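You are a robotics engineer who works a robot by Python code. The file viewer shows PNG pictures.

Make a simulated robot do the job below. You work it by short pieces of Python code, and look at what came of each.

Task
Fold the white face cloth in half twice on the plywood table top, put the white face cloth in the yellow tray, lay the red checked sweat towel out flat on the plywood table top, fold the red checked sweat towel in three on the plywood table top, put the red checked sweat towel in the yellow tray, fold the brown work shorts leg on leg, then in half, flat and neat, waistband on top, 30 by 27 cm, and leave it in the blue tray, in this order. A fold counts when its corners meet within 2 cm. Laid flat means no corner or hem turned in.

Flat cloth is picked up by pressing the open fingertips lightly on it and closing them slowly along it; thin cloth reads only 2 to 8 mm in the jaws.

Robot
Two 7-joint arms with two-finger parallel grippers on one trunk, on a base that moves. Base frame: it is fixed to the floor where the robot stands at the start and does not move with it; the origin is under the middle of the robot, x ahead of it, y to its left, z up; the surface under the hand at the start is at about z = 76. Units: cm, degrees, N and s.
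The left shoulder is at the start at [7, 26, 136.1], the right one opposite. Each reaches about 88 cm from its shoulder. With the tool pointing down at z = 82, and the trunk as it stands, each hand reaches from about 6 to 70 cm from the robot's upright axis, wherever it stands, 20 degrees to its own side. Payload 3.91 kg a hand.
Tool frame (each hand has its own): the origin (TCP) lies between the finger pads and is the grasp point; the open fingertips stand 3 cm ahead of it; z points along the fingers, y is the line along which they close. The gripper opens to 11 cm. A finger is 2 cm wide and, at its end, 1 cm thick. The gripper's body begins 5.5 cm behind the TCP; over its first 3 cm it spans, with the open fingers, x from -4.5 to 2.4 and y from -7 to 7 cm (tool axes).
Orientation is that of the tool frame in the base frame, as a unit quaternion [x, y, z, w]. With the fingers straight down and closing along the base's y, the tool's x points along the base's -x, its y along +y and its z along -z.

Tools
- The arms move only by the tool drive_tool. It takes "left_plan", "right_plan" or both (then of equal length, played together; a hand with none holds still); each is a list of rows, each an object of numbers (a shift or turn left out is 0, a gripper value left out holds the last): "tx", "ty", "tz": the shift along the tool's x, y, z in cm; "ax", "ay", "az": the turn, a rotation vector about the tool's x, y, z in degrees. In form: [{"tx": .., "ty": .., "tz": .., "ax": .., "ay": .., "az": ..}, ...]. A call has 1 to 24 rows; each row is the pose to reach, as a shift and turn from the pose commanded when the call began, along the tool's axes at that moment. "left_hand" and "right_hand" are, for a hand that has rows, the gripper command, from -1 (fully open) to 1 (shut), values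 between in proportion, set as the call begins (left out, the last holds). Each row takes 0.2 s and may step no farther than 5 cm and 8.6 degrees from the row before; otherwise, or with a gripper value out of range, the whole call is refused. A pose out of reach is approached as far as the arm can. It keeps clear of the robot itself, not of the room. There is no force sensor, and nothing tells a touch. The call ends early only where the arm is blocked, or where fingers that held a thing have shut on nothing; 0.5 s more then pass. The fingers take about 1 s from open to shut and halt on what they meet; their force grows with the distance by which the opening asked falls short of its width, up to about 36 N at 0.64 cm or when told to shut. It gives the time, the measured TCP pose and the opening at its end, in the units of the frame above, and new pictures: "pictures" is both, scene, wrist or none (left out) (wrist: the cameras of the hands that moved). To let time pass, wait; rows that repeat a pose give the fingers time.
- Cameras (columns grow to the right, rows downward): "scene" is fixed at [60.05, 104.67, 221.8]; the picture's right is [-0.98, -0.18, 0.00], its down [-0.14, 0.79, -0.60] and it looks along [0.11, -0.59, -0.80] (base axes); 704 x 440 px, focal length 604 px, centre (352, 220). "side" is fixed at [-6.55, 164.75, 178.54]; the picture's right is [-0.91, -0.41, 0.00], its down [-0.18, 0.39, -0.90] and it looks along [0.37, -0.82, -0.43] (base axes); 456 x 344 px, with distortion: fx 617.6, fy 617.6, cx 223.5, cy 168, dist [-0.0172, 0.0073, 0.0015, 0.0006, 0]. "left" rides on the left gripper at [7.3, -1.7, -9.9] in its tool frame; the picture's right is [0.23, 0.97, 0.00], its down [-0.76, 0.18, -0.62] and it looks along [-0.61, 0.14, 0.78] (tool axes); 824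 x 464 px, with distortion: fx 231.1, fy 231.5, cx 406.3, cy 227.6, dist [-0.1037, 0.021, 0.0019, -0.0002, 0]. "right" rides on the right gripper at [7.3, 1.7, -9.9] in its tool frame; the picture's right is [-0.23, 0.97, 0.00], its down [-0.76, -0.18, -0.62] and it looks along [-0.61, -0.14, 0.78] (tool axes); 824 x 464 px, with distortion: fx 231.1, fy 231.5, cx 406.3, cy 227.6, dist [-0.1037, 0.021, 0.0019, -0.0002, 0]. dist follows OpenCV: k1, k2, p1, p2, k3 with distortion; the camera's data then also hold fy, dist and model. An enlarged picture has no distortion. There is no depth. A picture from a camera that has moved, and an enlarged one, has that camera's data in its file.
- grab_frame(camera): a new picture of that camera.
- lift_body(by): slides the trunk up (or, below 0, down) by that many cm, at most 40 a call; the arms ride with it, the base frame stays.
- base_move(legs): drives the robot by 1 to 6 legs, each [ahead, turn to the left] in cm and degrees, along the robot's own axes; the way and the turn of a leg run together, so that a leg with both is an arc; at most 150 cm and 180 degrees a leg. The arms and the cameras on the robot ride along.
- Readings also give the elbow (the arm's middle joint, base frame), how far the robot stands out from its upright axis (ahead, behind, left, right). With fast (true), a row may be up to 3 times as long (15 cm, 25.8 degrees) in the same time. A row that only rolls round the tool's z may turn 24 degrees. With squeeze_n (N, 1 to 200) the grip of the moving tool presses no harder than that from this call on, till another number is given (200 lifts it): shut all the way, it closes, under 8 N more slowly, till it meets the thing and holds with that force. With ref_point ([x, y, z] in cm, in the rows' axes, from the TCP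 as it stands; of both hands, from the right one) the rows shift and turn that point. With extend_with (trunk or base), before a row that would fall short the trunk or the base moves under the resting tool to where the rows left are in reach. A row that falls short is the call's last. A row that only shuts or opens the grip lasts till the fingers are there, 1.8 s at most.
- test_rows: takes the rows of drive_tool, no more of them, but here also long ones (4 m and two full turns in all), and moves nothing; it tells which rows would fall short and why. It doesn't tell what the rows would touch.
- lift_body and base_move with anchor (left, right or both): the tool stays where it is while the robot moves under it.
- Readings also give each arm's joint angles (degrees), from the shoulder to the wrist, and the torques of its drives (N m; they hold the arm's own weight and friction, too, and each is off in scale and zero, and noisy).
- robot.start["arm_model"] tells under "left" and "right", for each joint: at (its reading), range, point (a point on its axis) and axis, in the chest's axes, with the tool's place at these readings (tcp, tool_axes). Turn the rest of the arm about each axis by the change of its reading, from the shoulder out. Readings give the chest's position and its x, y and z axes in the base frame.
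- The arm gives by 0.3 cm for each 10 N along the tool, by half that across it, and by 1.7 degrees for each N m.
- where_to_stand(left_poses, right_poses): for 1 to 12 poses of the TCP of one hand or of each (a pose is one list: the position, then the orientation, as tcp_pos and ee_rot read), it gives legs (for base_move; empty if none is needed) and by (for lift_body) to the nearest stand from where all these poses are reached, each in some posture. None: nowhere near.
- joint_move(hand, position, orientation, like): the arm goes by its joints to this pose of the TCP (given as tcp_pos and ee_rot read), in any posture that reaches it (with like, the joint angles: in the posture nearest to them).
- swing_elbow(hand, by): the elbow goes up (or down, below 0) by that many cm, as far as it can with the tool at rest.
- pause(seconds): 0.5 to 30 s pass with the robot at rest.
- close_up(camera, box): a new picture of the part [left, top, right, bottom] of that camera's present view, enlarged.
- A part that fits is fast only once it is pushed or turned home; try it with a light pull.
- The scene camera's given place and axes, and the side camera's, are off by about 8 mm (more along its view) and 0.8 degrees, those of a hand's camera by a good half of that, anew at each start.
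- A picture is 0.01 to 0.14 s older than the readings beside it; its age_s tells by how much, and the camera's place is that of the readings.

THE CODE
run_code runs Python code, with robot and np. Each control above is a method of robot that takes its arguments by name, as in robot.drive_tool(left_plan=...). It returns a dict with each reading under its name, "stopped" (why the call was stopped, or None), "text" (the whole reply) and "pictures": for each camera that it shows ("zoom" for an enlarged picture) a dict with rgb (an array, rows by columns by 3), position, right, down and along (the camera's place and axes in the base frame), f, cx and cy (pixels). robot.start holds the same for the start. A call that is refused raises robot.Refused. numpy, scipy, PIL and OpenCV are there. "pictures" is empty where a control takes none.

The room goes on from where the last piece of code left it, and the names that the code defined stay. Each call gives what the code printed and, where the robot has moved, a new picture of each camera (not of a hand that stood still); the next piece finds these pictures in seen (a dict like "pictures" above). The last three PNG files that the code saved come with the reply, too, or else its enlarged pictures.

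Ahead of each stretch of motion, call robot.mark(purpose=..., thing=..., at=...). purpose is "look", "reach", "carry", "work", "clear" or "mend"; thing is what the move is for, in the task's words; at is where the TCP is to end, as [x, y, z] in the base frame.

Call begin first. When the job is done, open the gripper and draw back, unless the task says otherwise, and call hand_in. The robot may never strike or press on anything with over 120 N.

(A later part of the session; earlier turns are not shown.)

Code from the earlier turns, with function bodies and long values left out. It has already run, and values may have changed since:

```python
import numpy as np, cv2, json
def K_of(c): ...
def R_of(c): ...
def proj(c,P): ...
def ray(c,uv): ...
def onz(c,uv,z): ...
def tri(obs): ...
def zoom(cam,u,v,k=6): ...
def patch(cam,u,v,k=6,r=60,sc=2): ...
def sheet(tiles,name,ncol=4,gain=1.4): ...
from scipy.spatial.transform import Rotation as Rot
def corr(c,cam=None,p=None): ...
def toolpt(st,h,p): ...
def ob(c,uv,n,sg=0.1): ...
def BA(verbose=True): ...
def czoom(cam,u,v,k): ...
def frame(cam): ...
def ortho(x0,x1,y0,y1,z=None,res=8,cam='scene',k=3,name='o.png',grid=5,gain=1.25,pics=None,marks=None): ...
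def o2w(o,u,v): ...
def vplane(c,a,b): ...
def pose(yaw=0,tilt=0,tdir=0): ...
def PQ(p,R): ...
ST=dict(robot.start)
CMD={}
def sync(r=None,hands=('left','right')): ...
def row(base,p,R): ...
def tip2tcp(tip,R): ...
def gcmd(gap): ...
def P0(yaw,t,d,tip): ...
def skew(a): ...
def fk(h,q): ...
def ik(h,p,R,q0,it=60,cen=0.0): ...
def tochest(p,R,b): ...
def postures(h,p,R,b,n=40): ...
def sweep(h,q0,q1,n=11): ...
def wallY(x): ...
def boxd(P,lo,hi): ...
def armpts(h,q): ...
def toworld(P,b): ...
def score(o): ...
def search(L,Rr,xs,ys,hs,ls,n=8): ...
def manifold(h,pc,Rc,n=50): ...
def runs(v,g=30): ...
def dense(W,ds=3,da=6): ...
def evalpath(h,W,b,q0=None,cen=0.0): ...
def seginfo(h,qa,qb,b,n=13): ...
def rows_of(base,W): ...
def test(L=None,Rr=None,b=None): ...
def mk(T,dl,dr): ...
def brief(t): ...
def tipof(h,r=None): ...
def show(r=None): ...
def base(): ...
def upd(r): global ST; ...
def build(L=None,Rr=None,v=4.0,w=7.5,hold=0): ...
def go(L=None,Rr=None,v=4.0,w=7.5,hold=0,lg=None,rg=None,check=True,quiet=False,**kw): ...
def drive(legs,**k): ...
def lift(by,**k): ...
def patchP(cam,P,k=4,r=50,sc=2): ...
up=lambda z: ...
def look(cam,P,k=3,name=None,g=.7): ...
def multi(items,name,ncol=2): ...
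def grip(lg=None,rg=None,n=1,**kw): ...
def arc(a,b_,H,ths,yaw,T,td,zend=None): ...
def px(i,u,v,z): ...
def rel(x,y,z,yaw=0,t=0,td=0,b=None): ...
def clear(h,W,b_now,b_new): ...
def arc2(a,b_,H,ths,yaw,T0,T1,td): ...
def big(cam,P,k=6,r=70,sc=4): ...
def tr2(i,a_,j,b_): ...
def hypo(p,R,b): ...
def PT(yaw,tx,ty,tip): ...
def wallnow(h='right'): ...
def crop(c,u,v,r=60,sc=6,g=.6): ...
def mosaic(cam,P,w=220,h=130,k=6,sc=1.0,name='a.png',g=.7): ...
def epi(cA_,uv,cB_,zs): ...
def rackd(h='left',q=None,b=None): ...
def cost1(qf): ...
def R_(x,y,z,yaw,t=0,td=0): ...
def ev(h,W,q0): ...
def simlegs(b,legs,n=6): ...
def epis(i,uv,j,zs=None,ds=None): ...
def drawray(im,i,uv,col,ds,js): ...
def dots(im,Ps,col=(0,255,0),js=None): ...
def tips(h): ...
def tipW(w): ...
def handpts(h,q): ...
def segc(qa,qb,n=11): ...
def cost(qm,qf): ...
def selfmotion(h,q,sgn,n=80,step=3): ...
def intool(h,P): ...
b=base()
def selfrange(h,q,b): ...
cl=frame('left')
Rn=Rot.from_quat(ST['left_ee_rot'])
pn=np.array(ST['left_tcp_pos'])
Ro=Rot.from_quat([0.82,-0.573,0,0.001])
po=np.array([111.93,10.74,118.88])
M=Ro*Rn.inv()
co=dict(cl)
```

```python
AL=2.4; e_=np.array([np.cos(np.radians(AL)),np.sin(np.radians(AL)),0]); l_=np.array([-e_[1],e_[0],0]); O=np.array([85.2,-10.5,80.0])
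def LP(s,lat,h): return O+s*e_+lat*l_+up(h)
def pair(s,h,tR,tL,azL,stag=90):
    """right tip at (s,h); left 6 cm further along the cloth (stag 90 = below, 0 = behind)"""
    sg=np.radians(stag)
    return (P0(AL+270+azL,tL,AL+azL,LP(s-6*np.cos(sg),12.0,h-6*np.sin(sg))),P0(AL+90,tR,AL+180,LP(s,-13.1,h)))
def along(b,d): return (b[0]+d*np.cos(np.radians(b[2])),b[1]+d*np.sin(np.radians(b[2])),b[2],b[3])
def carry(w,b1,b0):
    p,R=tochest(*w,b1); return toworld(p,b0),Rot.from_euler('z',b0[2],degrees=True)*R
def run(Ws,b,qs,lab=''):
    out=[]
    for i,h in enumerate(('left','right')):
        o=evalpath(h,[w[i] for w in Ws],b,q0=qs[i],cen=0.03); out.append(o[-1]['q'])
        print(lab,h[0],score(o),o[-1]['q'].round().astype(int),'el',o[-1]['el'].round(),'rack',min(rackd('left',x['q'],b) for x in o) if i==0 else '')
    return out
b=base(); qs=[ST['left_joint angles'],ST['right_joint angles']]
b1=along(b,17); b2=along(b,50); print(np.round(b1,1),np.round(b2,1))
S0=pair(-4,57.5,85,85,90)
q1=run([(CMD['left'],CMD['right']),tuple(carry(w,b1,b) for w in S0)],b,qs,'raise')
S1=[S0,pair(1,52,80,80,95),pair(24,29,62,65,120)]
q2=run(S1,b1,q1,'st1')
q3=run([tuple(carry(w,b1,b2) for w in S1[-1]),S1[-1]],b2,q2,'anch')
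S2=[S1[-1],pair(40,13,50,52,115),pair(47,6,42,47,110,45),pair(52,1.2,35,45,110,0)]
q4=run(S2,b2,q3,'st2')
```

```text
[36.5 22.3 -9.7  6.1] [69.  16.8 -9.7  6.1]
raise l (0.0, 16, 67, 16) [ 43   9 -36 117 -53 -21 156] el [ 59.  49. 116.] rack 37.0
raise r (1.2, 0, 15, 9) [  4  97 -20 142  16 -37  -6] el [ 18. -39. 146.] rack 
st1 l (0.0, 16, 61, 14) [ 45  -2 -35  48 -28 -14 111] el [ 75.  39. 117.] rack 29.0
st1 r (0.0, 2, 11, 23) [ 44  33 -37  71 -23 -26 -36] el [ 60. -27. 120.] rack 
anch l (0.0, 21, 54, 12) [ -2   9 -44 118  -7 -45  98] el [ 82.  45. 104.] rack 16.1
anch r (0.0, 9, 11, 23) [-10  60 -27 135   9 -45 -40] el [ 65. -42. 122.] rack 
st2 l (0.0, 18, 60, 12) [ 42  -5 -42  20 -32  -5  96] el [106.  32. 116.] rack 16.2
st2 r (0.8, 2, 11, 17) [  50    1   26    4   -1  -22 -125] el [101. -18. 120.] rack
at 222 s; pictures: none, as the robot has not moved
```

```python
O=np.array([85.1,-9.0,80.0])
b=base(); qs=[ST['left_joint angles'],ST['right_joint angles']]
b1=along(b,15); b2=along(b,60); print(np.round(b1,1),np.round(b2,1))
S0=pair(1,53,82,85,95)
pre=tuple(carry(w,b1,b) for w in S0); pre0=tuple((w[0]+[-2.5,0.5,4.5],w[1]) for w in pre)
RA=[tuple((w[0]*.5+c[0]*.5+np.array([2,dy,9]),w[1]) for w,c,dy in zip(pre0,(CMD['left'],CMD['right']),(5,5))),pre0,pre]
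print([tipW(w).round(1) for p_ in RA for w in p_])
q1=run([(CMD['left'],CMD['right'])]+RA,b,qs,'raise')
S1=[S0,pair(4,48.5,80,80,100),pair(29,23.5,62,62,125)]
q2=run(S1,b1,q1,'st1')
q3=run([tuple(carry(w,b1,b2) for w in S1[-1]),S1[-1]],b2,q2,'anch')
S2=[S1[-1],pair(41,11.5,52,52,118,80),pair(48,5.5,46,47,118,35),pair(53,2,42,45,118,0),pair(59.1,1.2,42,45,120,0)]
q4=run(S2,b2,q3,'st2')
print(test([p_[0] for p_ in RA],[p_[1] for p_ in RA]))
```

```text
[34.5 22.7 -9.7  6.1] [78.8 15.1 -9.7  6.1]
[array([ 69.9,  18.1, 125. ]), array([ 68.2,  -6.2, 130.4]), array([ 68.3,   6.1, 131.5]), array([ 69.4, -19. , 137.5]), array([ 70.8,   5.6, 127. ]), array([ 71.9, -19.5, 133. ])]
raise l (0.0, 18, 68, 16) [ 39  10 -33 107 -50 -16 143] el [ 57.  50. 115.] rack 37.0
raise r (1.5, 0, 15, 9) [ 55  78 -64 132   0 -41  -7] el [ 25. -39. 137.] rack 
st1 l (2.3, 0, 62, 14) [  62   -5 -102   22    0   10  172] el [ 77.  35. 124.] rack 28.1
st1 r (0.0, 12, 12, 22) [ 60  23 -70  37 -10  -5 -22] el [ 66. -21. 125.] rack 
anch l (2.3, 0, 53, 15) [  1  19 -70 117  27 -40  93] el [ 94.  49. 106.] rack 6.2
anch r (0.0, 10, 8, 21) [  2  61 -70 134  50 -37 -63] el [ 78. -43. 122.] rack 
st2 l (0.0, 27, 61, 13) [ 29   7 -48  54 -22 -20 113] el [110.  38. 110.] rack 7.3
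st2 r (0.0, 10, 9, 18) [ 41  17 -64  41 -11 -17 -29] el [105. -24. 115.] rack 
right hand would fall short: row 1, 2 (row 1: joint 4 at its end (1 is at the shoulder); short by 11.3 cm and 13.0 degrees; another posture of the arm reaches the last pose; with extend_with the robot looks for a place from which the rows are in reach)
at 222 s; pictures: scene, side
```

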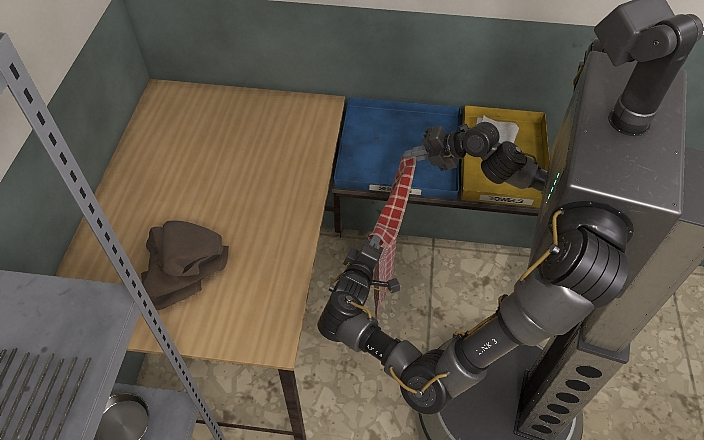

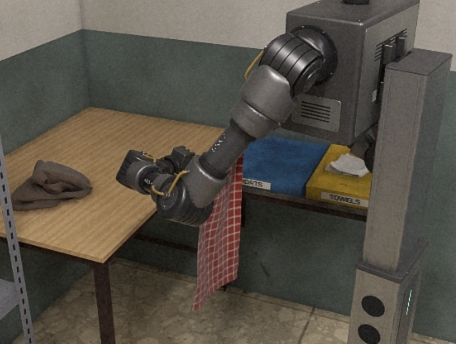

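```python
def pair(s,h,tR,tL,azL,stag=90,roll=0):
    sg=np.radians(stag)
    return (P0(AL+270+azL+roll,tL,AL+azL,LP(s-6*np.cos(sg),12.0,h-6*np.sin(sg))),P0(AL+90,tR,AL+180,LP(s,-13.1,h)))
def testd(Ws,b_=None,n=24):
    D=build([w[0] for w in Ws],[w[1] for w in Ws],3,7); N=len(D['left']); idx=np.unique(np.linspace(0,N-1,min(N,n)).round().astype(int))
    return test([D['left'][i] for i in idx],[D['right'][i] for i in idx],b_)
b1=along(b,12); legs2=[[22,-22],[24,32]]; bs=simlegs(b1,legs2,6); b2=bs[-1]; print(np.round(b1,1),np.round(b2,1))
S0=pair(1,53,82,85,95,roll=-30)
pre=tuple(carry(w,b1,b) for w in S0); pre0=tuple((w[0]+[-1.5,0.5,4.5],w[1]) for w in pre)
RA=[(P0(338,80,90,(75,18,115)),P0(85,72,176,(73,-7,120))),(P0(335,85,92,(75,16.5,130.5)),P0(88,85,178,(74.5,-8.5,136.5))),pre0,pre]
print([tipW(w).round(1) for p_ in RA for w in p_])
q1=run([(CMD['left'],CMD['right'])]+RA,b,qs,'raise'); print(testd(RA))
S1=[S0,pair(4,48.5,80,80,100,roll=-30),pair(25,27.5,62,62,122,roll=-25)]
q2=run(S1,b1,q1,'st1')
q3=run([tuple(carry(w,bb,b2) for w in S1[-1]) for bb in [b1]+bs],b2,q2,'anch')
S2=[S1[-1],pair(41,11.5,52,52,118,80,-15),pair(48,5.5,46,47,118,35,-5),pair(53,2,42,45,120,0),pair(59.1,1.2,42,45,122,0)]
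q4=run(S2,b2,q3,'st2')
```

```text
[31.5 23.2 -9.7  6.1] [74.8  9.   0.3  6.1]
[array([ 75.,  18., 115.]), array([ 73.,  -7., 120.]), array([ 75. ,  16.5, 130.5]), array([ 74.5,  -8.5, 136.5]), array([ 72.3,   5.6, 131.5]), array([ 73.3, -19.5, 137.5]), array([ 73.8,   5.1, 127. ]), array([ 74.8, -20. , 133. ])]
raise l (0.0, 19, 67, 18) [ 45  13 -40 101 -43 -11 114] el [ 60.  52. 118.] rack 33.9
raise r (0.0, 6, 15, 9) [ 62  75 -70 127  -2 -39  -6] el [ 28. -39. 137.] rack 
every row is in reach
st1 l (0.2, 8, 62, 15) [  64  -10 -107   10    0   20  152] el [ 73.  33. 126.] rack 28.9
st1 r (0.0, 17, 13, 24) [ 63  29 -73  50 -12 -12 -16] el [ 62. -25. 127.] rack 
anch l (0.2, 8, 59, 15) [ 10  26 -70 125   5 -44  85] el [ 89.  49. 108.] rack 1.4
anch r (1.1, 0, 8, 16) [-40  18   2 144   0 -40 -73] el [ 61. -29. 113.] rack 
st2 l (0.0, 19, 61, 12) [ 41  -4 -51  25 -28  -5 106] el [108.  30. 115.] rack 13.0
st2 r (1.1, 0, 24, 15) [ 28  11 -17  46  -8 -28 -68] el [102. -23. 111.] rack
at 222 s; pictures: scene, side
```

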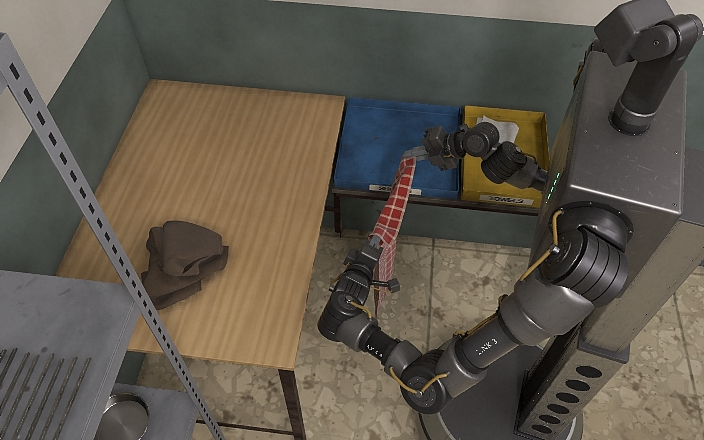

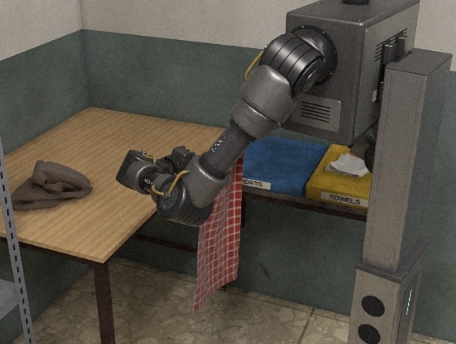

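```python
robot.mark(purpose='carry',thing='red checked sweat towel',at=list(pre[1][0]))
go([p_[0] for p_ in RA],[p_[1] for p_ in RA],v=[3.5,3.5,2.2,1.5],w=7)
print('wall',wallnow(),'rack',rackd())
cs=multi([('scene',(78,-8,85),3),('side',(78,-8,85),3),('right',(76,-8,80),2),('left',(76,-8,80),2)],'a.png')
```

```text
l tip [ 73.74   5.05 127.04] err [-0.03 -0.01  0.03] [-0.2  0.1  0.1] gap 0.21 q [ 40   6 -27 100 -54 -15 109] el [57.4, 47.8, 114.9]
r tip [ 74.74 -20.07 132.99] err [-0.08 -0.06 -0.02] [ 0.1 -0.1  0.3] gap 0.21 q [ 56  75 -62 127  -3 -38  -6] el [27.3, -38.6, 136.4]
t 226.9 base (19.7, 25.4, -9.7, 6.1) stopped None
wall 15.3 rack 40.4
at 229 s; pictures: scene, right, left, side, a.png
```

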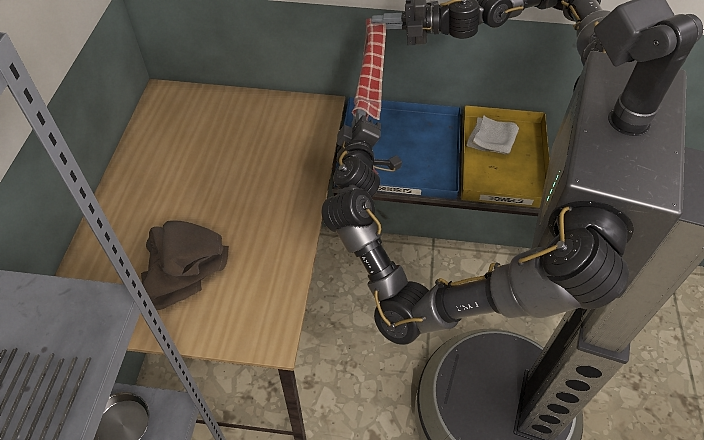

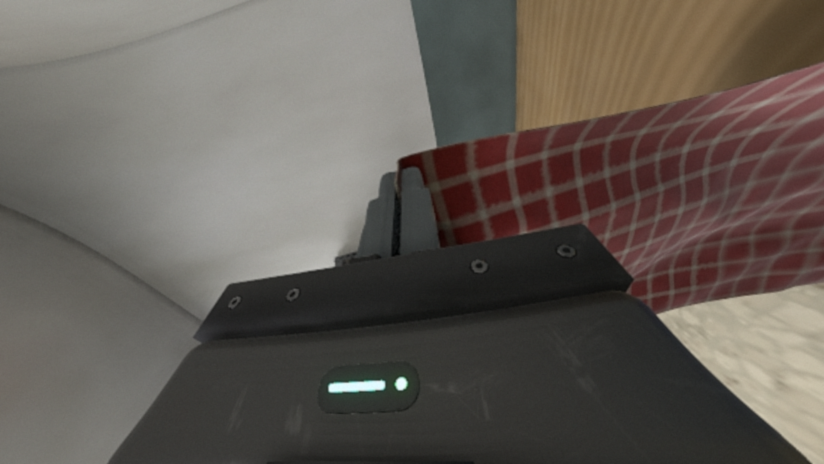

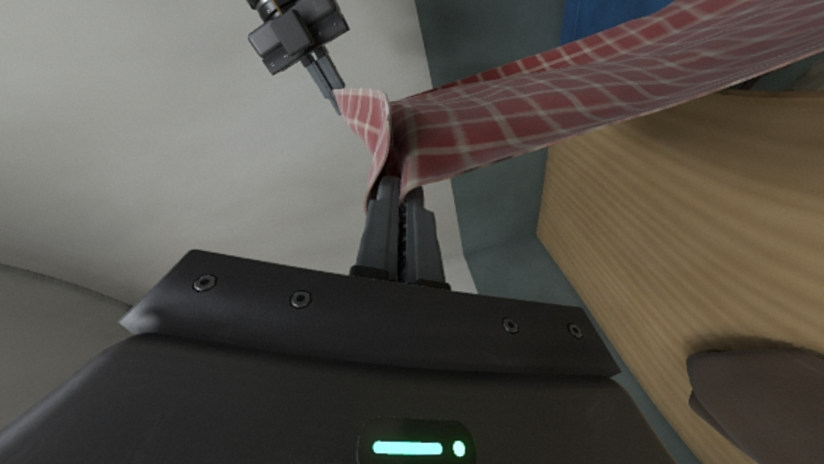

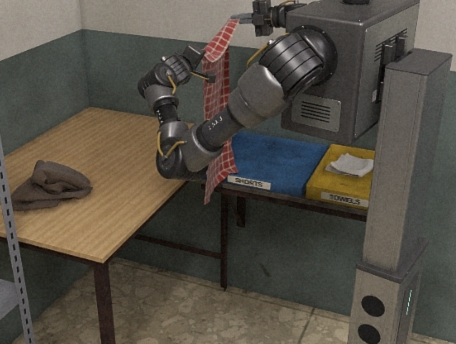

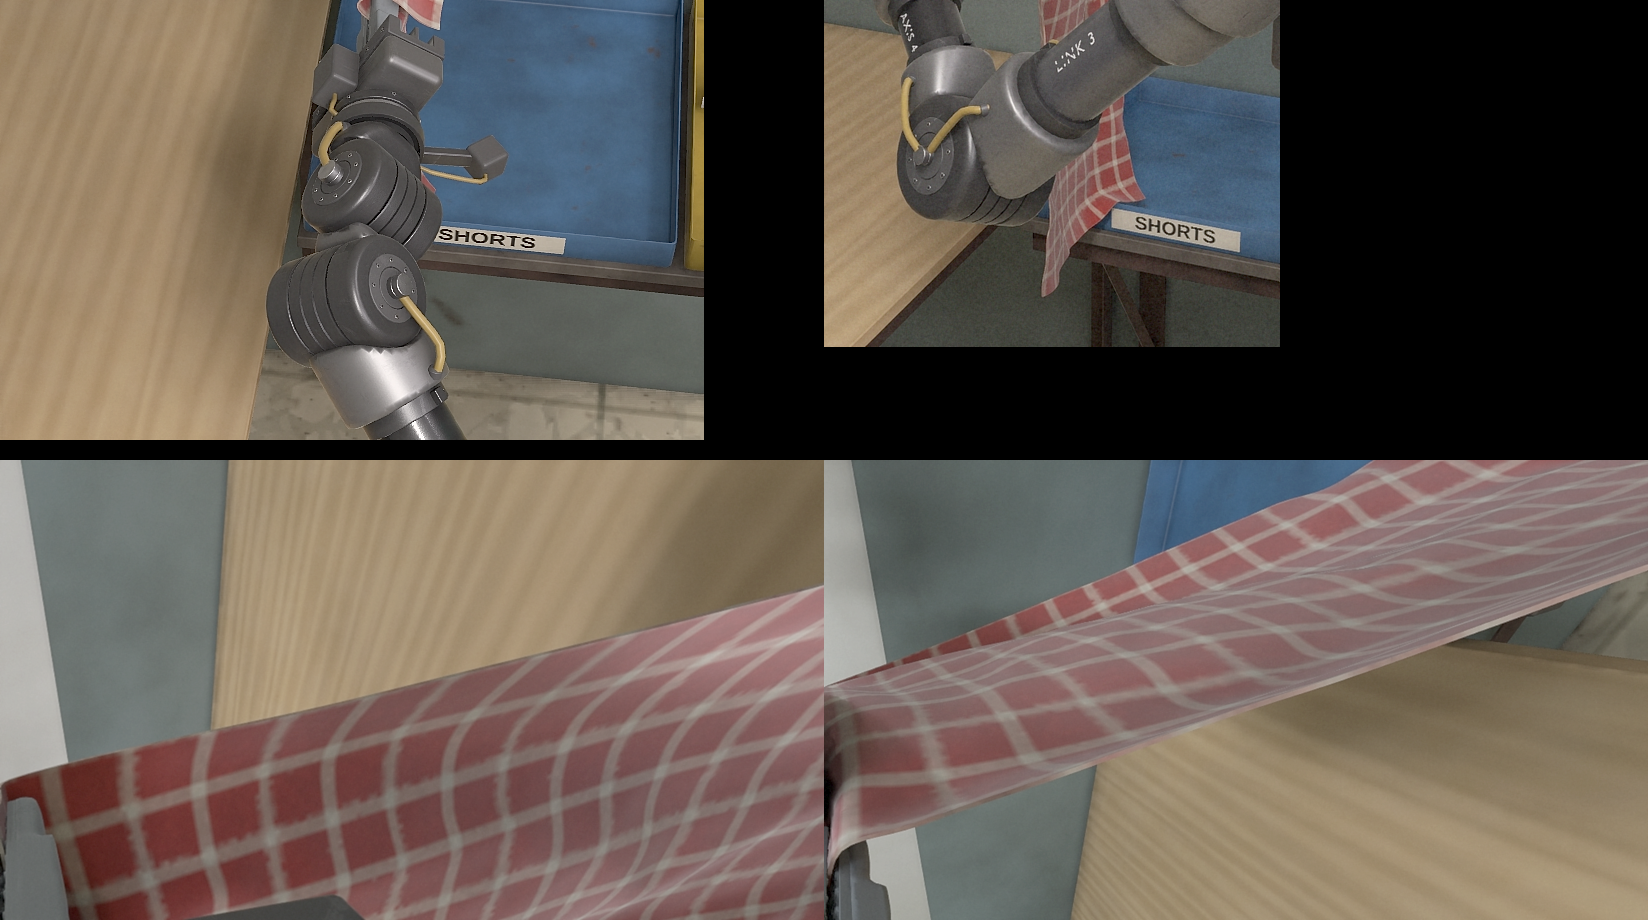

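```python
robot.mark(purpose='work',thing='red checked sweat towel',at=list(S1[-1][1][0]))
drive([[12,0]]); print('wall',wallnow())
b1=base(); qs=[ST['left_joint angles'],ST['right_joint angles']]
S1=[pair(4.5,48.5,80,80,100,roll=-30),pair(25,27.5,62,62,125,roll=-25)]
run([(CMD['left'],CMD['right'])]+S1,b1,qs,'st1')
go([p_[0] for p_ in S1],[p_[1] for p_ in S1],v=[1.8,2.4],w=7)
print('wall',wallnow(),'rack',rackd())
cs=multi([('scene',(95,-8,85),3),('side',(95,-8,85),3),('right',(92,-8,80),1.5),('left',(92,-8,80),1.5)],'a.png')
```

```text
l tip [ 85.41   2.88 127.09] err [0. 0. 0.] [0. 0. 0.] gap 0.21 q [ 40   6 -27 100 -54 -15 109] el [69.3, 45.7, 115.0]
r tip [ 86.37 -22.21 133.08] err [0. 0. 0.] [0. 0. 0.] gap 0.21 q [ 56  75 -62 127  -4 -38  -6] el [39.0, -40.7, 136.4]
t 230.5 base (31.4, 23.3, -9.9, 6.1) stopped None
wall 12.7
st1 l (0.0, 9, 62, 15) [ 63 -11 -76  11 -13  13 121] el [ 74.  32. 126.] rack 29.4
st1 r (0.0, 18, 13, 24) [ 61  28 -68  49 -14 -12 -20] el [ 62. -24. 127.] rack 
l tip [109.59   4.05 101.55] err [0.   0.01 0.05] [ 0.  -0.1  0.1] gap 0.21 q [ 63  -8 -79  17 -12  10 125] el [74.2, 34.0, 125.7]
r tip [110.62 -21.04 107.45] err [-0.01 -0.01 -0.06] [ 0.1 -0.2  0.2] gap 0.21 q [ 62  29 -70  50 -13 -11 -18] el [61.7, -24.3, 126.8]
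t 236.5 base (31.5, 23.4, -9.9, 6.1) stopped None
wall 27.9 rack 32.2
at 238 s; pictures: scene, right, left, side, a.png
```

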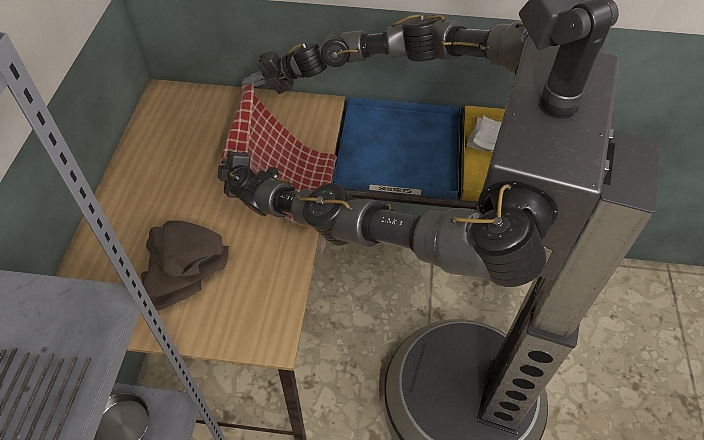

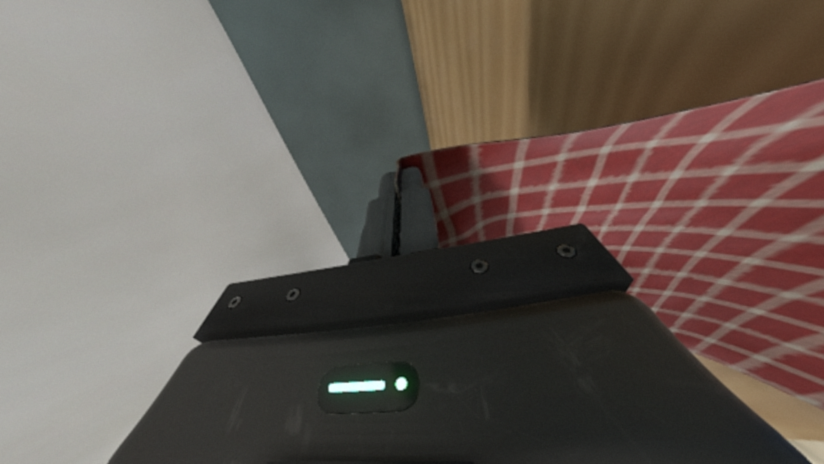

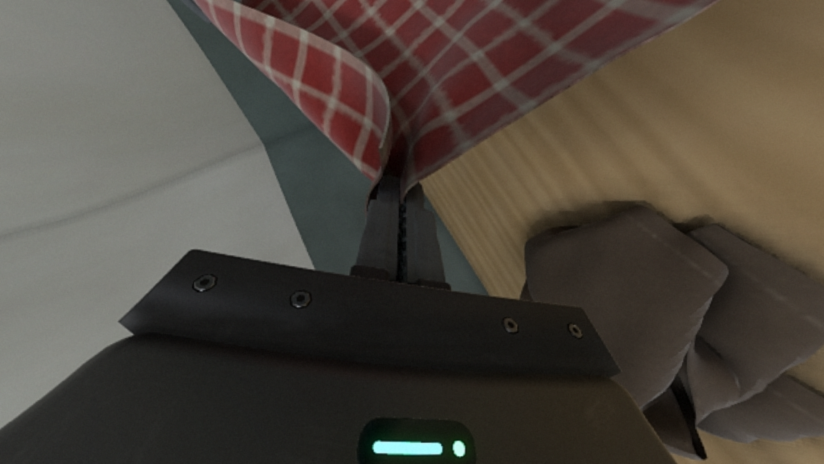

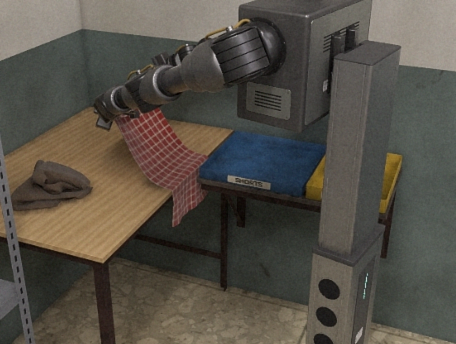

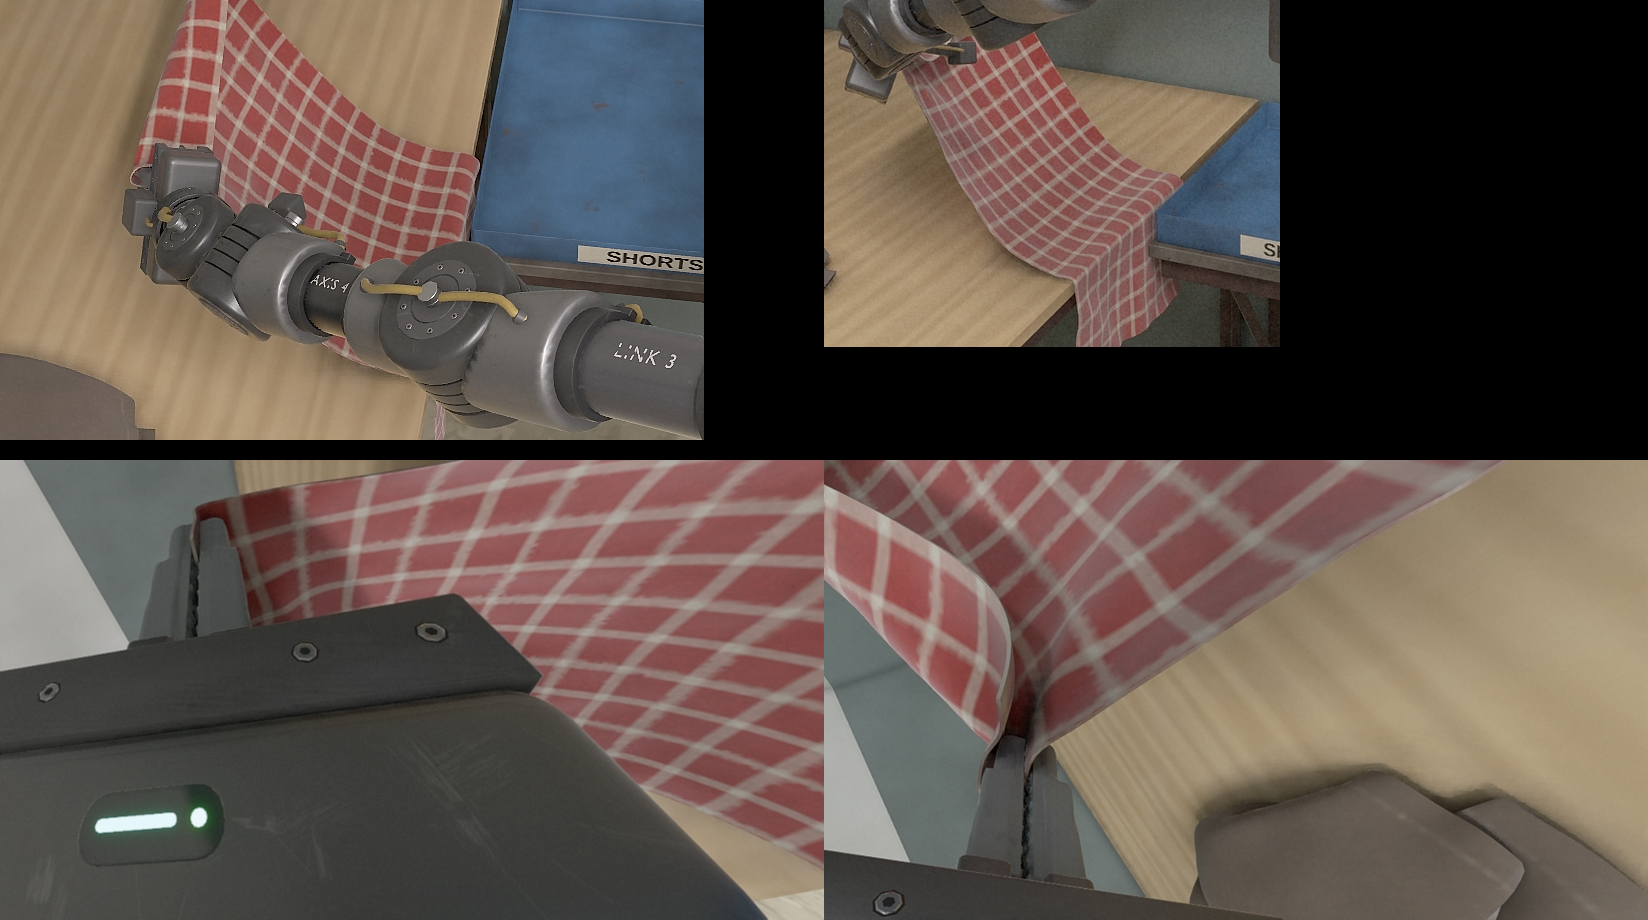

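```python
b1=base(); qs=[ST['left_joint angles'],ST['right_joint angles']]; H0=(CMD['left'],CMD['right'])
for legs2 in ([[17,-20],[19,31]],[[18,-30],[20,41]],[[36,0]]):
    bs=simlegs(b1,legs2,6); b2=bs[-1]; b3=along(b2,9); print(np.round(b2,1),np.round(b3,1))
    q=[np.array(x,float) for x in qs]; rk=99; wl_=99; er=0
    for bb in bs:
        for i,h in enumerate(('left','right')):
            for _ in range(2): q[i],e=ik(h,*tochest(*H0[i],bb),q[i],cen=.03)
            er=max(er,e)
        rk=min(rk,rackd('left',q[0],bb)); w=toworld(armpts('right',q[1])[0],bb); wl_=min(wl_,(w[:,1]-wallY(w[:,0])).min())
    print('anch',q[0].round(),q[1].round(),'rack',rk,rackd('left',q[0],b3),'wall',round(wl_,1),'err',round(er,1))
    H1=tuple(carry(w,b2,b3) for w in H0)
    S2=[H1,pair(45,12,52,52,118,70,-15),pair(51,5,46,47,118,30,-5),pair(55,2,42,45,120,0),pair(59.1,1.2,42,45,122,0)]
    run(S2,b3,q,'st2')
```

```text
[65.6 13.   1.1  6.1] [74.6 13.1  1.1  6.1]
anch [ 18.  16. -63. 111.  -7. -44.  94.] [  4.  64. -64. 137.  55. -48. -61.] rack 18.2 14.4 wall 6.3 err 0.0
st2 l (0.2, 0, 61, 10) [  49  -15 -120   10   -3   17  172] el [107.  28. 117.] rack 12.7
st2 r (0.0, 7, 6, 20) [ 39  26 -62  45 -10 -19 -23] el [105. -26. 116.] rack 
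[66.1  9.4  1.1  6.1] [75.1  9.6  1.1  6.1]
anch [ 18.  22. -62. 115.  -8. -42.  97.] [  1.  53. -61. 140.  63. -50. -79.] rack 14.2 14.3 wall 6.0 err 0.0
st2 l (0.0, 17, 61, 11) [ 42  -6 -50  23 -27  -4 104] el [108.  30. 116.] rack 12.7
st2 r (0.0, 4, 6, 19) [ 36  24 -58  49  -8 -24 -26] el [105. -29. 114.] rack 
[67.  17.2 -9.9  6.1] [75.8 15.7 -9.9  6.1]
anch [ 20.  20. -74. 115.  19. -48.  87.] [ 22.  65. -70. 130.  28. -46. -40.] rack 14.8 7.1 wall 8.5 err 0.0
st2 l (0.0, 27, 60, 12) [ 33   4 -48  45 -21 -16 114] el [109.  36. 112.] rack 5.5
st2 r (0.0, 9, 7, 16) [ 49   5 -70  11 -12  -1 -27] el [107. -17. 118.] rack
at 238 s; pictures: none, as the robot has not moved
```

```python
for h in('left','right'):
    print(h); [print('  ',s) for s in selfrange(h,ST[h+'_joint angles'],b1)]
sm=selfmotion('right',qs[1],+1,n=80,step=3); zs=[fk('right',x)[3][3][2] for x in sm]; qd=sm[int(np.argmin(zs))]; print(qd.round(),min(zs),zs[0])
def anch(q0,legs2,H0,b1,cen=.03):
    bs=simlegs(b1,legs2,6); q=[np.array(x,float) for x in q0]; rk=99; wl_=99; er=0
    for bb in bs:
        for i,h in enumerate(('left','right')):
            for _ in range(2): q[i],e=ik(h,*tochest(*H0[i],bb),q[i],cen=cen)
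            er=max(er,e)
        rk=min(rk,rackd('left',q[0],bb)); w=toworld(armpts('right',q[1])[0],bb); wl_=min(wl_,(w[:,1]-wallY(w[:,0])).min())
    print('anch',np.round(bs[-1],1),q[0].round(),q[1].round(),'rack',rk,'wall',round(wl_,1),'err',round(er,1)); return q,bs[-1]
for legs2 in ([[17,-20],[19,31]],[[18,-30],[20,41]]):
    for cen in (0,.03,.1):
        q,b2=anch([qs[0],qd],legs2,H0,b1,cen)
    b3=along(b2,9); H1=tuple(carry(w,b2,b3) for w in H0)
    run([H1]+S2[1:],b3,q,'st2')
```

```text
left
   ([67, -8, -125, 19, 7, 11, 171], [41.0, 18.0, -16.0])
   ([66, -7, -111, 20, 2, 11, 157], [41.0, 19.0, -16.0])
   ([65, -7, -98, 20, -4, 11, 144], [40.0, 19.0, -16.0])
   ([63, -7, -85, 18, -10, 11, 130], [40.0, 18.0, -17.0])
   ([62, -9, -72, 14, -15, 10, 117], [40.0, 17.0, -16.0])
   ([64, -13, -73, 5, -15, 15, 118], [40.0, 15.0, -15.0])
   ([64, -15, -86, 2, -10, 20, 131], [39.0, 14.0, -16.0])
   ([64, -15, -86, 2, -10, 20, 131], [39.0, 14.0, -16.0])
right
   ([85, 22, -147, 50, 12, -11, 42], [42.0, -38.0, -5.0])
   ([74, 29, -106, 50, -2, -8, 9], [40.0, -42.0, -10.0])
   ([60, 28, -65, 49, -14, -12, -23], [38.0, -41.0, -16.0])
   ([49, 19, -24, 48, -23, -21, -57], [36.0, -37.0, -21.0])
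   ([46, 6, 13, 48, -24, -34, -94], [36.0, -31.0, -24.0])
   ([51, -8, 46, 50, -14, -44, -134], [38.0, -23.0, -22.0])
   ([62, -15, 75, 50, 2, -47, -172], [40.0, -19.0, -17.0])
[  46.    3.   19.   48.  -23.  -36. -100.] -23.872918004049293 -15.421034387729364
anch [65.6 13.   1.1  6.1] [ 34.  21. -85. 111.   7. -44. 106.] [ -9.  -2.  42. 138. -70. -47. -45.] rack 13.8 wall 25.4 err 0.0
anch [65.6 13.   1.1  6.1] [ 18.  16. -63. 111.  -7. -44.  94.] [-23.  24.  12. 137. -22. -49. -51.] rack 18.2 wall 23.6 err 0.0
anch [65.6 13.   1.1  6.1] [ 10.  11. -50. 111. -15. -44.  87.] [-23.  44. -12. 137.  12. -49. -55.] rack 23.5 wall 13.6 err 0.0
st2 l (0.2, 0, 61, 10) [  49  -15 -120   10   -3   17  172] el [107.  28. 117.] rack 15.5
st2 r (0.0, 7, 13, 18) [ 30  19 -31  44 -12 -23 -52] el [103. -23. 112.] rack 
anch [66.1  9.4  1.1  6.1] [ 32.  26. -83. 115.   6. -42. 105.] [-15.  -4.  32. 140. -56. -51. -53.] rack 10.9 wall 25.8 err 0.0
anch [66.1  9.4  1.1  6.1] [ 18.  22. -62. 115.  -8. -42.  97.] [-23.  27.  -5. 139.   3. -53. -66.] rack 14.2 wall 18.9 err 0.0
anch [66.1  9.4  1.1  6.1] [  7.  15. -45. 115. -21. -43.  89.] [-15.  44. -33. 139.  38. -52. -74.] rack 21.3 wall 10.4 err 0.0
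st2 l (0.0, 15, 61, 11) [ 40  -8 -39  21 -29  -8  94] el [108.  29. 115.] rack 16.8
st2 r (0.0, 5, 10, 18) [ 31  20 -43  49  -9 -26 -41] el [104. -27. 113.] rack
at 238 s; pictures: none, as the robot has not moved
```

```python
r=upd(robot.swing_elbow(hand='right',by=-9)); show()
drive([[17.5,-25]],anchor='both'); print('wall',wallnow(),'rack',rackd())
if wallnow()>16 and rackd()>16:
    drive([[19,36]],anchor='both'); print('wall',wallnow(),'rack',rackd())
```

```text
l tip [109.66   4.1  101.51] err [0.08 0.06 0.01] [0.  0.  0.1] gap 0.21 q [ 63  -8 -81  17 -12  11 126] el [74.2, 34.0, 125.7]
r tip [110.72 -21.   107.39] err [ 0.09  0.04 -0.12] [ 0.2 -0.1 -0.2] gap 0.21 q [ 46   8   8  48 -24 -32 -88] el [61.7, -14.0, 118.5]
t 239.6 base (31.6, 23.4, -9.9, 6.1) stopped None
l tip [109.83   4.36 101.44] err [0. 0. 0.] [0. 0. 0.] gap 0.21 q [ 35  53 -77 110  16 -38 125] el [96.7, 49.0, 121.8]
r tip [111.   -20.66 107.39] err [0. 0. 0.] [0. 0. 0.] gap 0.21 q [ 33 -13 -10  70 -23 -43 -89] el [62.2, -14.0, 112.9]
t 244.6 base (47.7, 16.7, -34.6, 6.0) stopped None
wall 29.6 rack 11.4
at 245 s; pictures: scene, right, left, side
```

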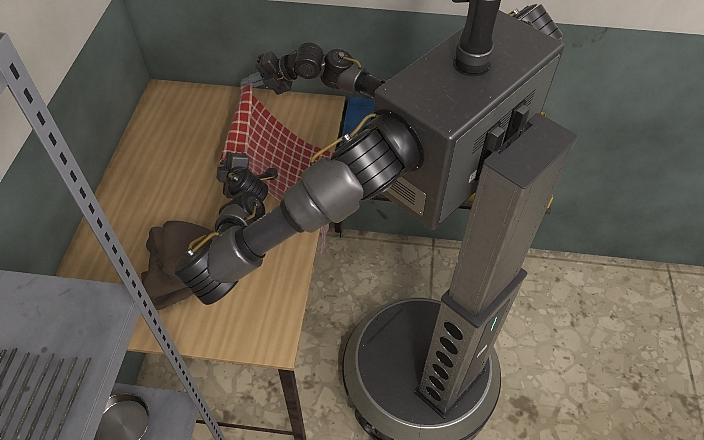

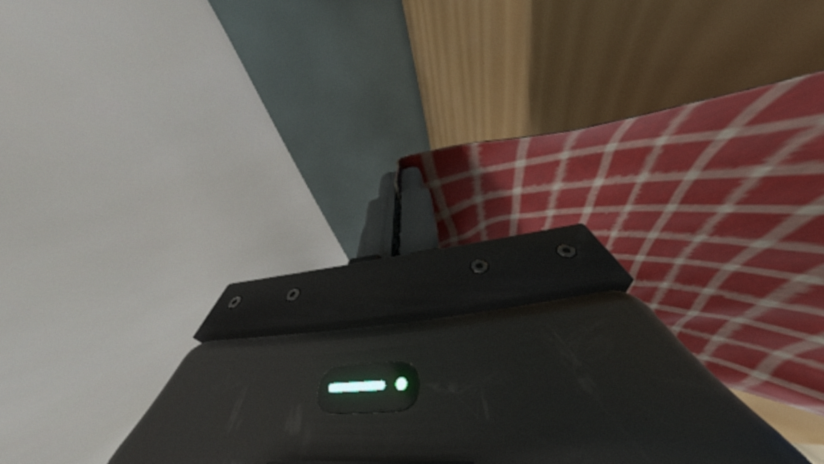

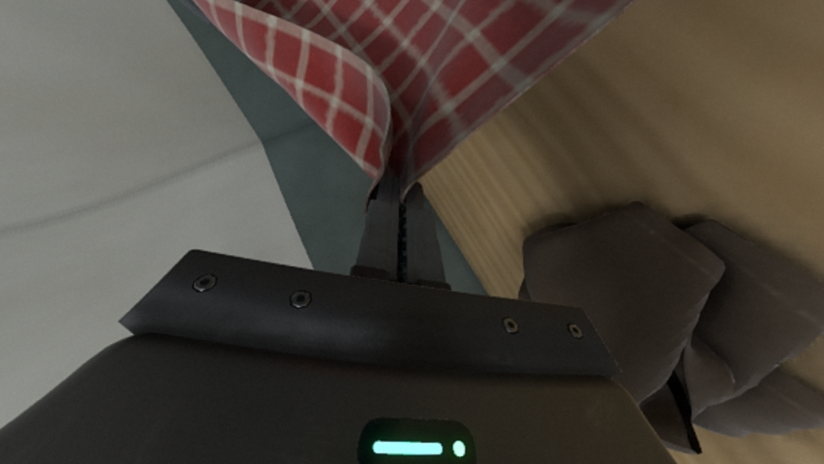

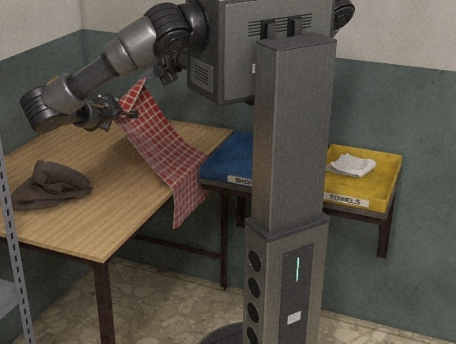

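```python
b1=base()
for s in selfrange('left',ST['left_joint angles'],b1): print(s, toworld(np.array(s[1]),b1).round())
r=upd(robot.swing_elbow(hand='left',by=-14)); show(); print('rack',rackd())
H0=(CMD['left'],CMD['right']); qs=[ST['left_joint angles'],ST['right_joint angles']]
q,b2=anch(qs,[[19,36]],H0,b1,0)
```

```text
([78, 42, -147, 108, 46, -44, 146], [35.0, 50.0, -8.0]) [105.  38. 134.]
([58, 52, -111, 109, 29, -40, 134], [28.0, 54.0, -15.0]) [101.  45. 127.]
([33, 52, -74, 110, 14, -37, 124], [22.0, 54.0, -21.0]) [ 96.  49. 121.]
([12, 42, -38, 110, -3, -37, 112], [15.0, 50.0, -28.0]) [ 88.  49. 114.]
([1, 22, -7, 110, -26, -39, 97], [11.0, 40.0, -35.0]) [ 79.  43. 107.]
([3, -2, 22, 108, -49, -45, 80], [12.0, 26.0, -38.0]) [ 72.  31. 104.]
([16, -21, 53, 106, -71, -55, 64], [19.0, 15.0, -34.0]) [ 72.  18. 108.]
([17, -23, 56, 106, -72, -56, 63], [19.0, 14.0, -34.0]) [ 71.  17. 108.]
l tip [109.77   4.36 101.48] err [-0.06  0.    0.04] [0. 0. 0.] gap 0.21 q [  2  26 -11 110 -22 -38 100] el [80.8, 44.9, 107.9]
r tip [110.94 -20.68 107.42] err [-0.06 -0.02  0.03] [0. 0. 0.] gap 0.21 q [ 33 -13 -10  70 -23 -43 -89] el [62.2, -14.0, 112.8]
t 247.0 base (47.6, 16.7, -34.5, 6.0) stopped None
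rack 25.7
anch [65.6 11.4  1.4  6. ] [  4.   7. -37. 112. -26. -45.  84.] [-18.   7.  24. 138. -44. -51. -52.] rack 26.0 wall 26.0 err 0.0
at 247 s; pictures: scene, side
```

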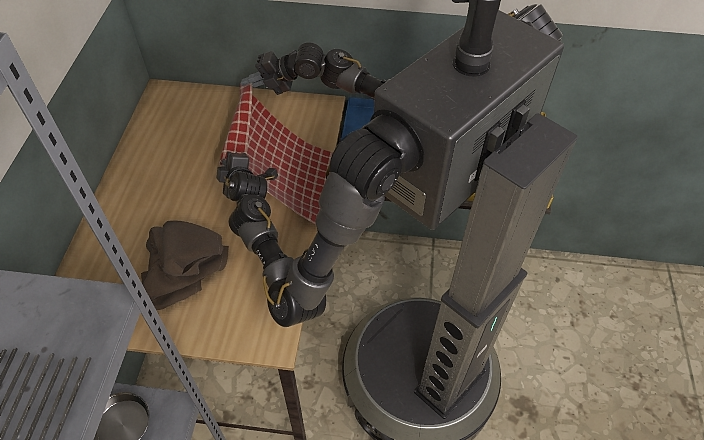

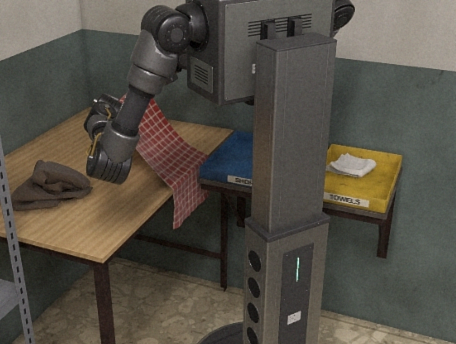

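```python
drive([[19.5,36.5]],anchor='both'); print('wall',wallnow(),'rack',rackd())
drive([[10,0]]); print('wall',wallnow(),'rack',rackd())
cs=multi([('scene',(100,-8,85),3),('side',(95,-8,85),3),('right',(92,-8,80),1.5),('left',(92,-8,80),1.5)],'a.png')
```

```text
l tip [109.68   3.71 101.51] err [0. 0. 0.] [0. 0. 0.] gap 0.21 q [  3   6 -37 112 -27 -45  82] el [76.8, 39.8, 104.5]
r tip [110.51 -21.3  107.42] err [0. 0. 0.] [0. 0. 0.] gap 0.21 q [-19   7  25 139 -44 -50 -51] el [64.1, -20.7, 105.9]
t 253.5 base (66.1, 11.2, 1.3, 6.0) stopped None
wall 25.7 rack 28.8
l tip [119.82   3.91 101.57] err [0. 0. 0.] [0. 0. 0.] gap 0.21 q [  3   6 -37 112 -27 -45  82] el [87.0, 40.0, 104.5]
r tip [120.65 -21.09 107.49] err [0. 0. 0.] [0. 0. 0.] gap 0.21 q [-19   7  25 139 -44 -50 -51] el [74.3, -20.5, 105.9]
t 255.4 base (76.2, 11.4, 1.2, 6.0) stopped None
wall 25.5 rack 22.5
at 256 s; pictures: scene, right, left, side, a.png
```

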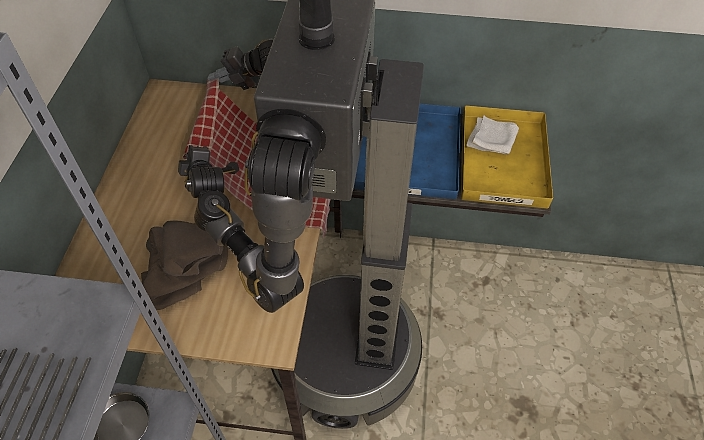

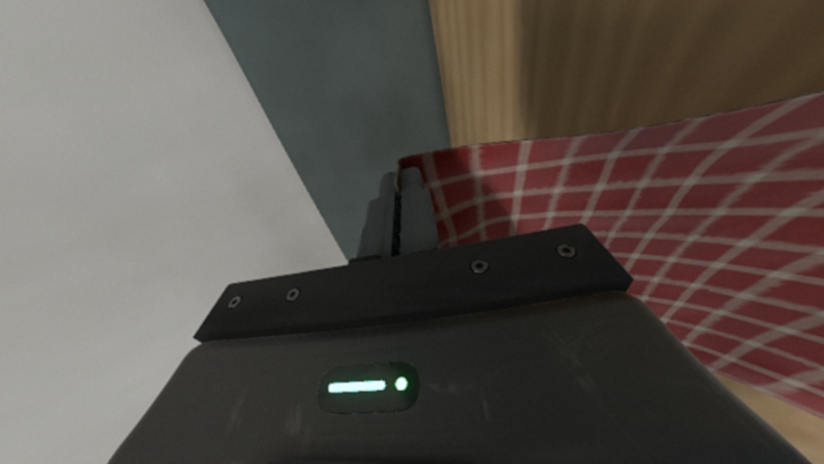

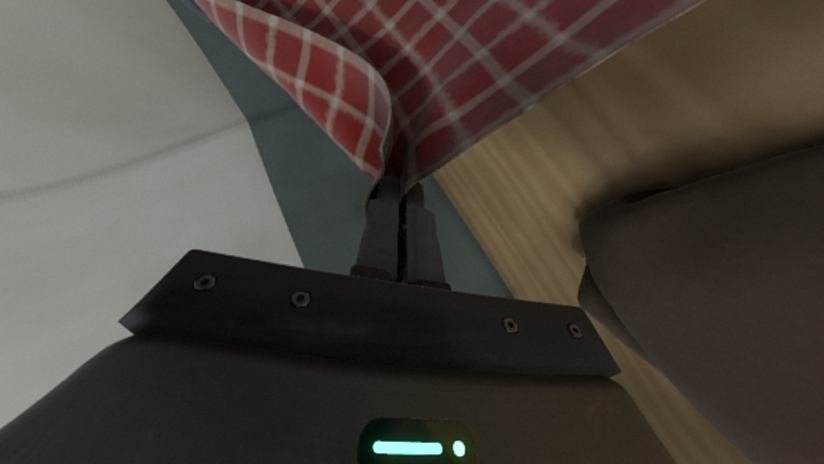

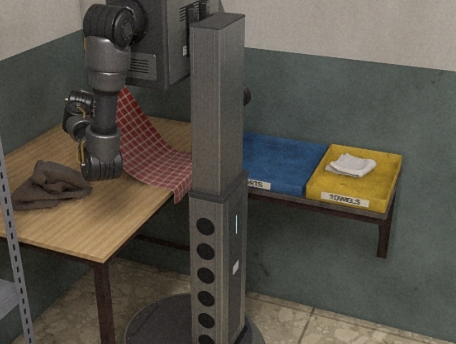

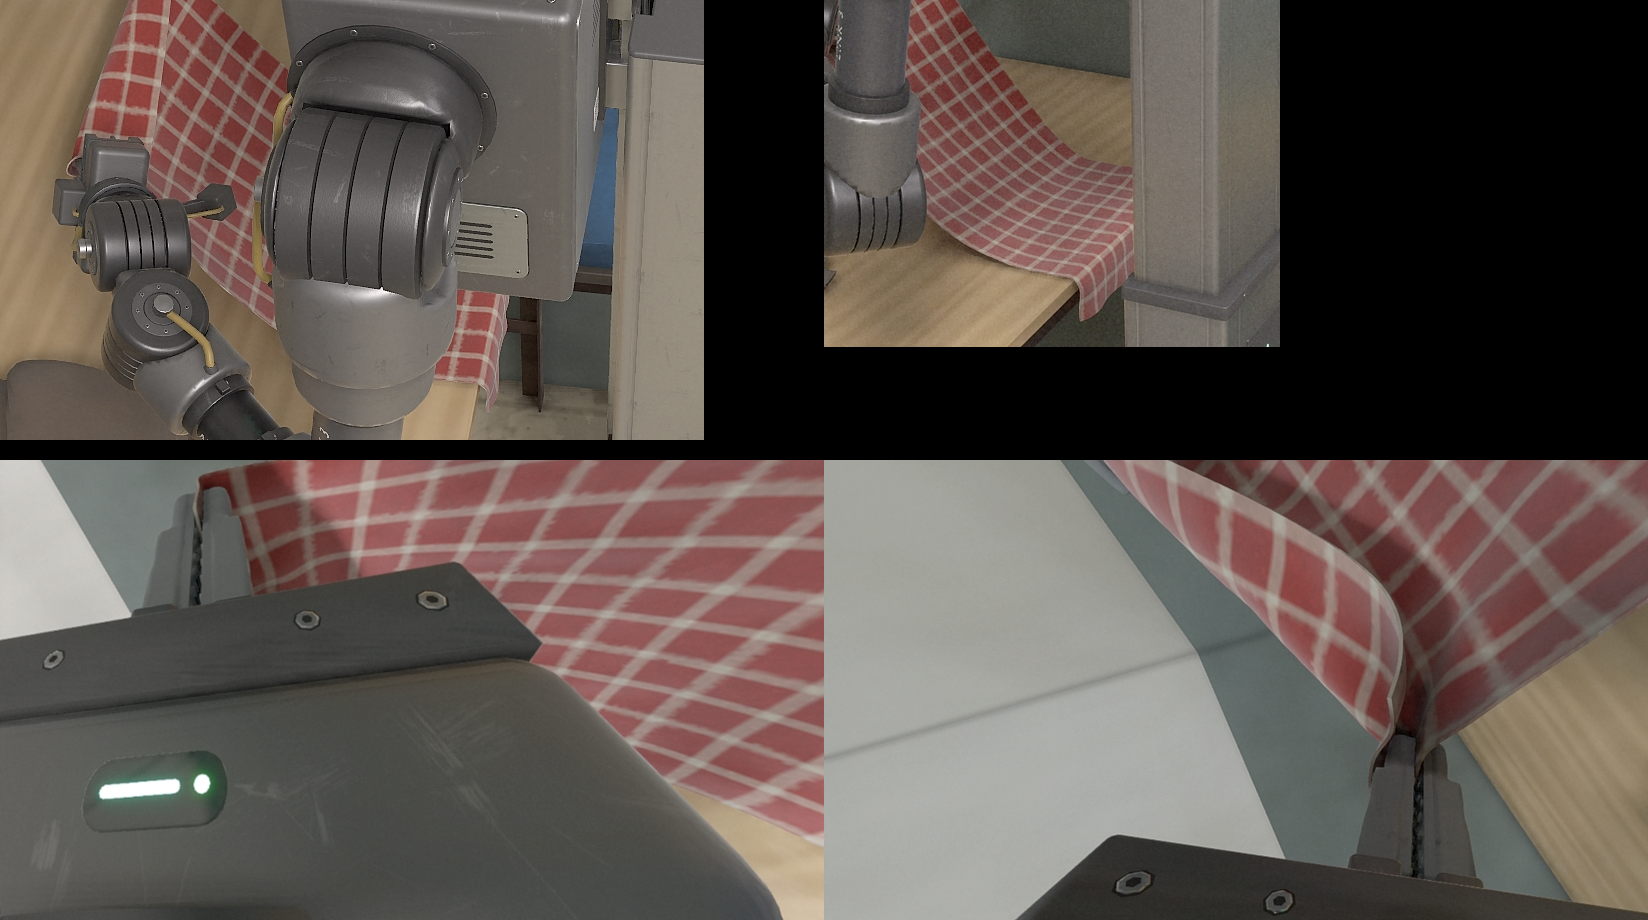

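```python
def pL(s,h,t,az,roll=0,lat=12.0): return P0(AL+270+az+roll,t,AL+az,LP(s,lat,h))
def pR(s,h,t,lat=-13.1): return P0(AL+90,t,AL+180,LP(s,lat,h))
S2=[(pL(42,10,48,112,-15),pR(45,14.5,48)),(pL(48.5,6.5,42,104,-5),pR(53.5,8,35)),(pL(52.3,1.6,40,100),pR(58.3,1.3,24))]
b=base(); b4=(b[0],b[1],b[2],b[3]-7); H1=tuple((w[0]-up(7),w[1]) for w in (CMD['left'],CMD['right']))
run([H1]+S2,b4,[ST['left_joint angles'],ST['right_joint angles']],'st2')
robot.mark(purpose='work',thing='red checked sweat towel',at=list(S2[-1][1][0]))
lift(-7)
go([p_[0] for p_ in S2],[p_[1] for p_ in S2],v=[2.6,2.4,1.8],w=7)
print('wall',wallnow(),'rack',rackd())
cs=multi([('scene',(135,-8,82),3),('side',(95,-8,85),3),('right',(140,-18,80),1.),('left',(138,2,82),1.3)],'a.png')
```

```text
st2 l (0.0, 17, 61, 12) [ 48  -6 -40  28 -52 -19  93] el [112.  32. 112.] rack 13.9
st2 r (0.0, 5, 24, 14) [ 31  16  -9  60 -37 -60 -51] el [106. -24. 106.] rack 
l tip [119.92   3.9   94.57] err [0. 0. 0.] [0. 0. 0.] gap 0.21 q [  3   6 -37 112 -27 -45  83] el [87.1, 40.0, 97.5]
r tip [120.75 -21.11 100.47] err [0. 0. 0.] [0. 0. 0.] gap 0.21 q [-19   7  25 139 -44 -50 -51] el [74.4, -20.6, 98.9]
t 257.2 base (76.3, 11.4, 1.2, -1.0) stopped None
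l tip [136.9    5.16  81.55] err [ 0.05 -0.02 -0.05] [ 0.1  0.1 -0.2] gap 0.21 q [ 47  -6 -34  29 -53 -24  88] el [111.9, 32.4, 111.3]
r tip [143.88 -19.64  81.2 ] err [-0.01  0.01 -0.1 ] [-0.1  0.2  0.3] gap 0.21 q [ 30  14  -5  61 -34 -62 -56] el [105.2, -22.9, 104.9]
t 260.8 base (76.4, 11.4, 1.2, -1.0) stopped None
wall 25.6 rack 19.1
at 261 s; pictures: scene, right, left, side, a.png
```

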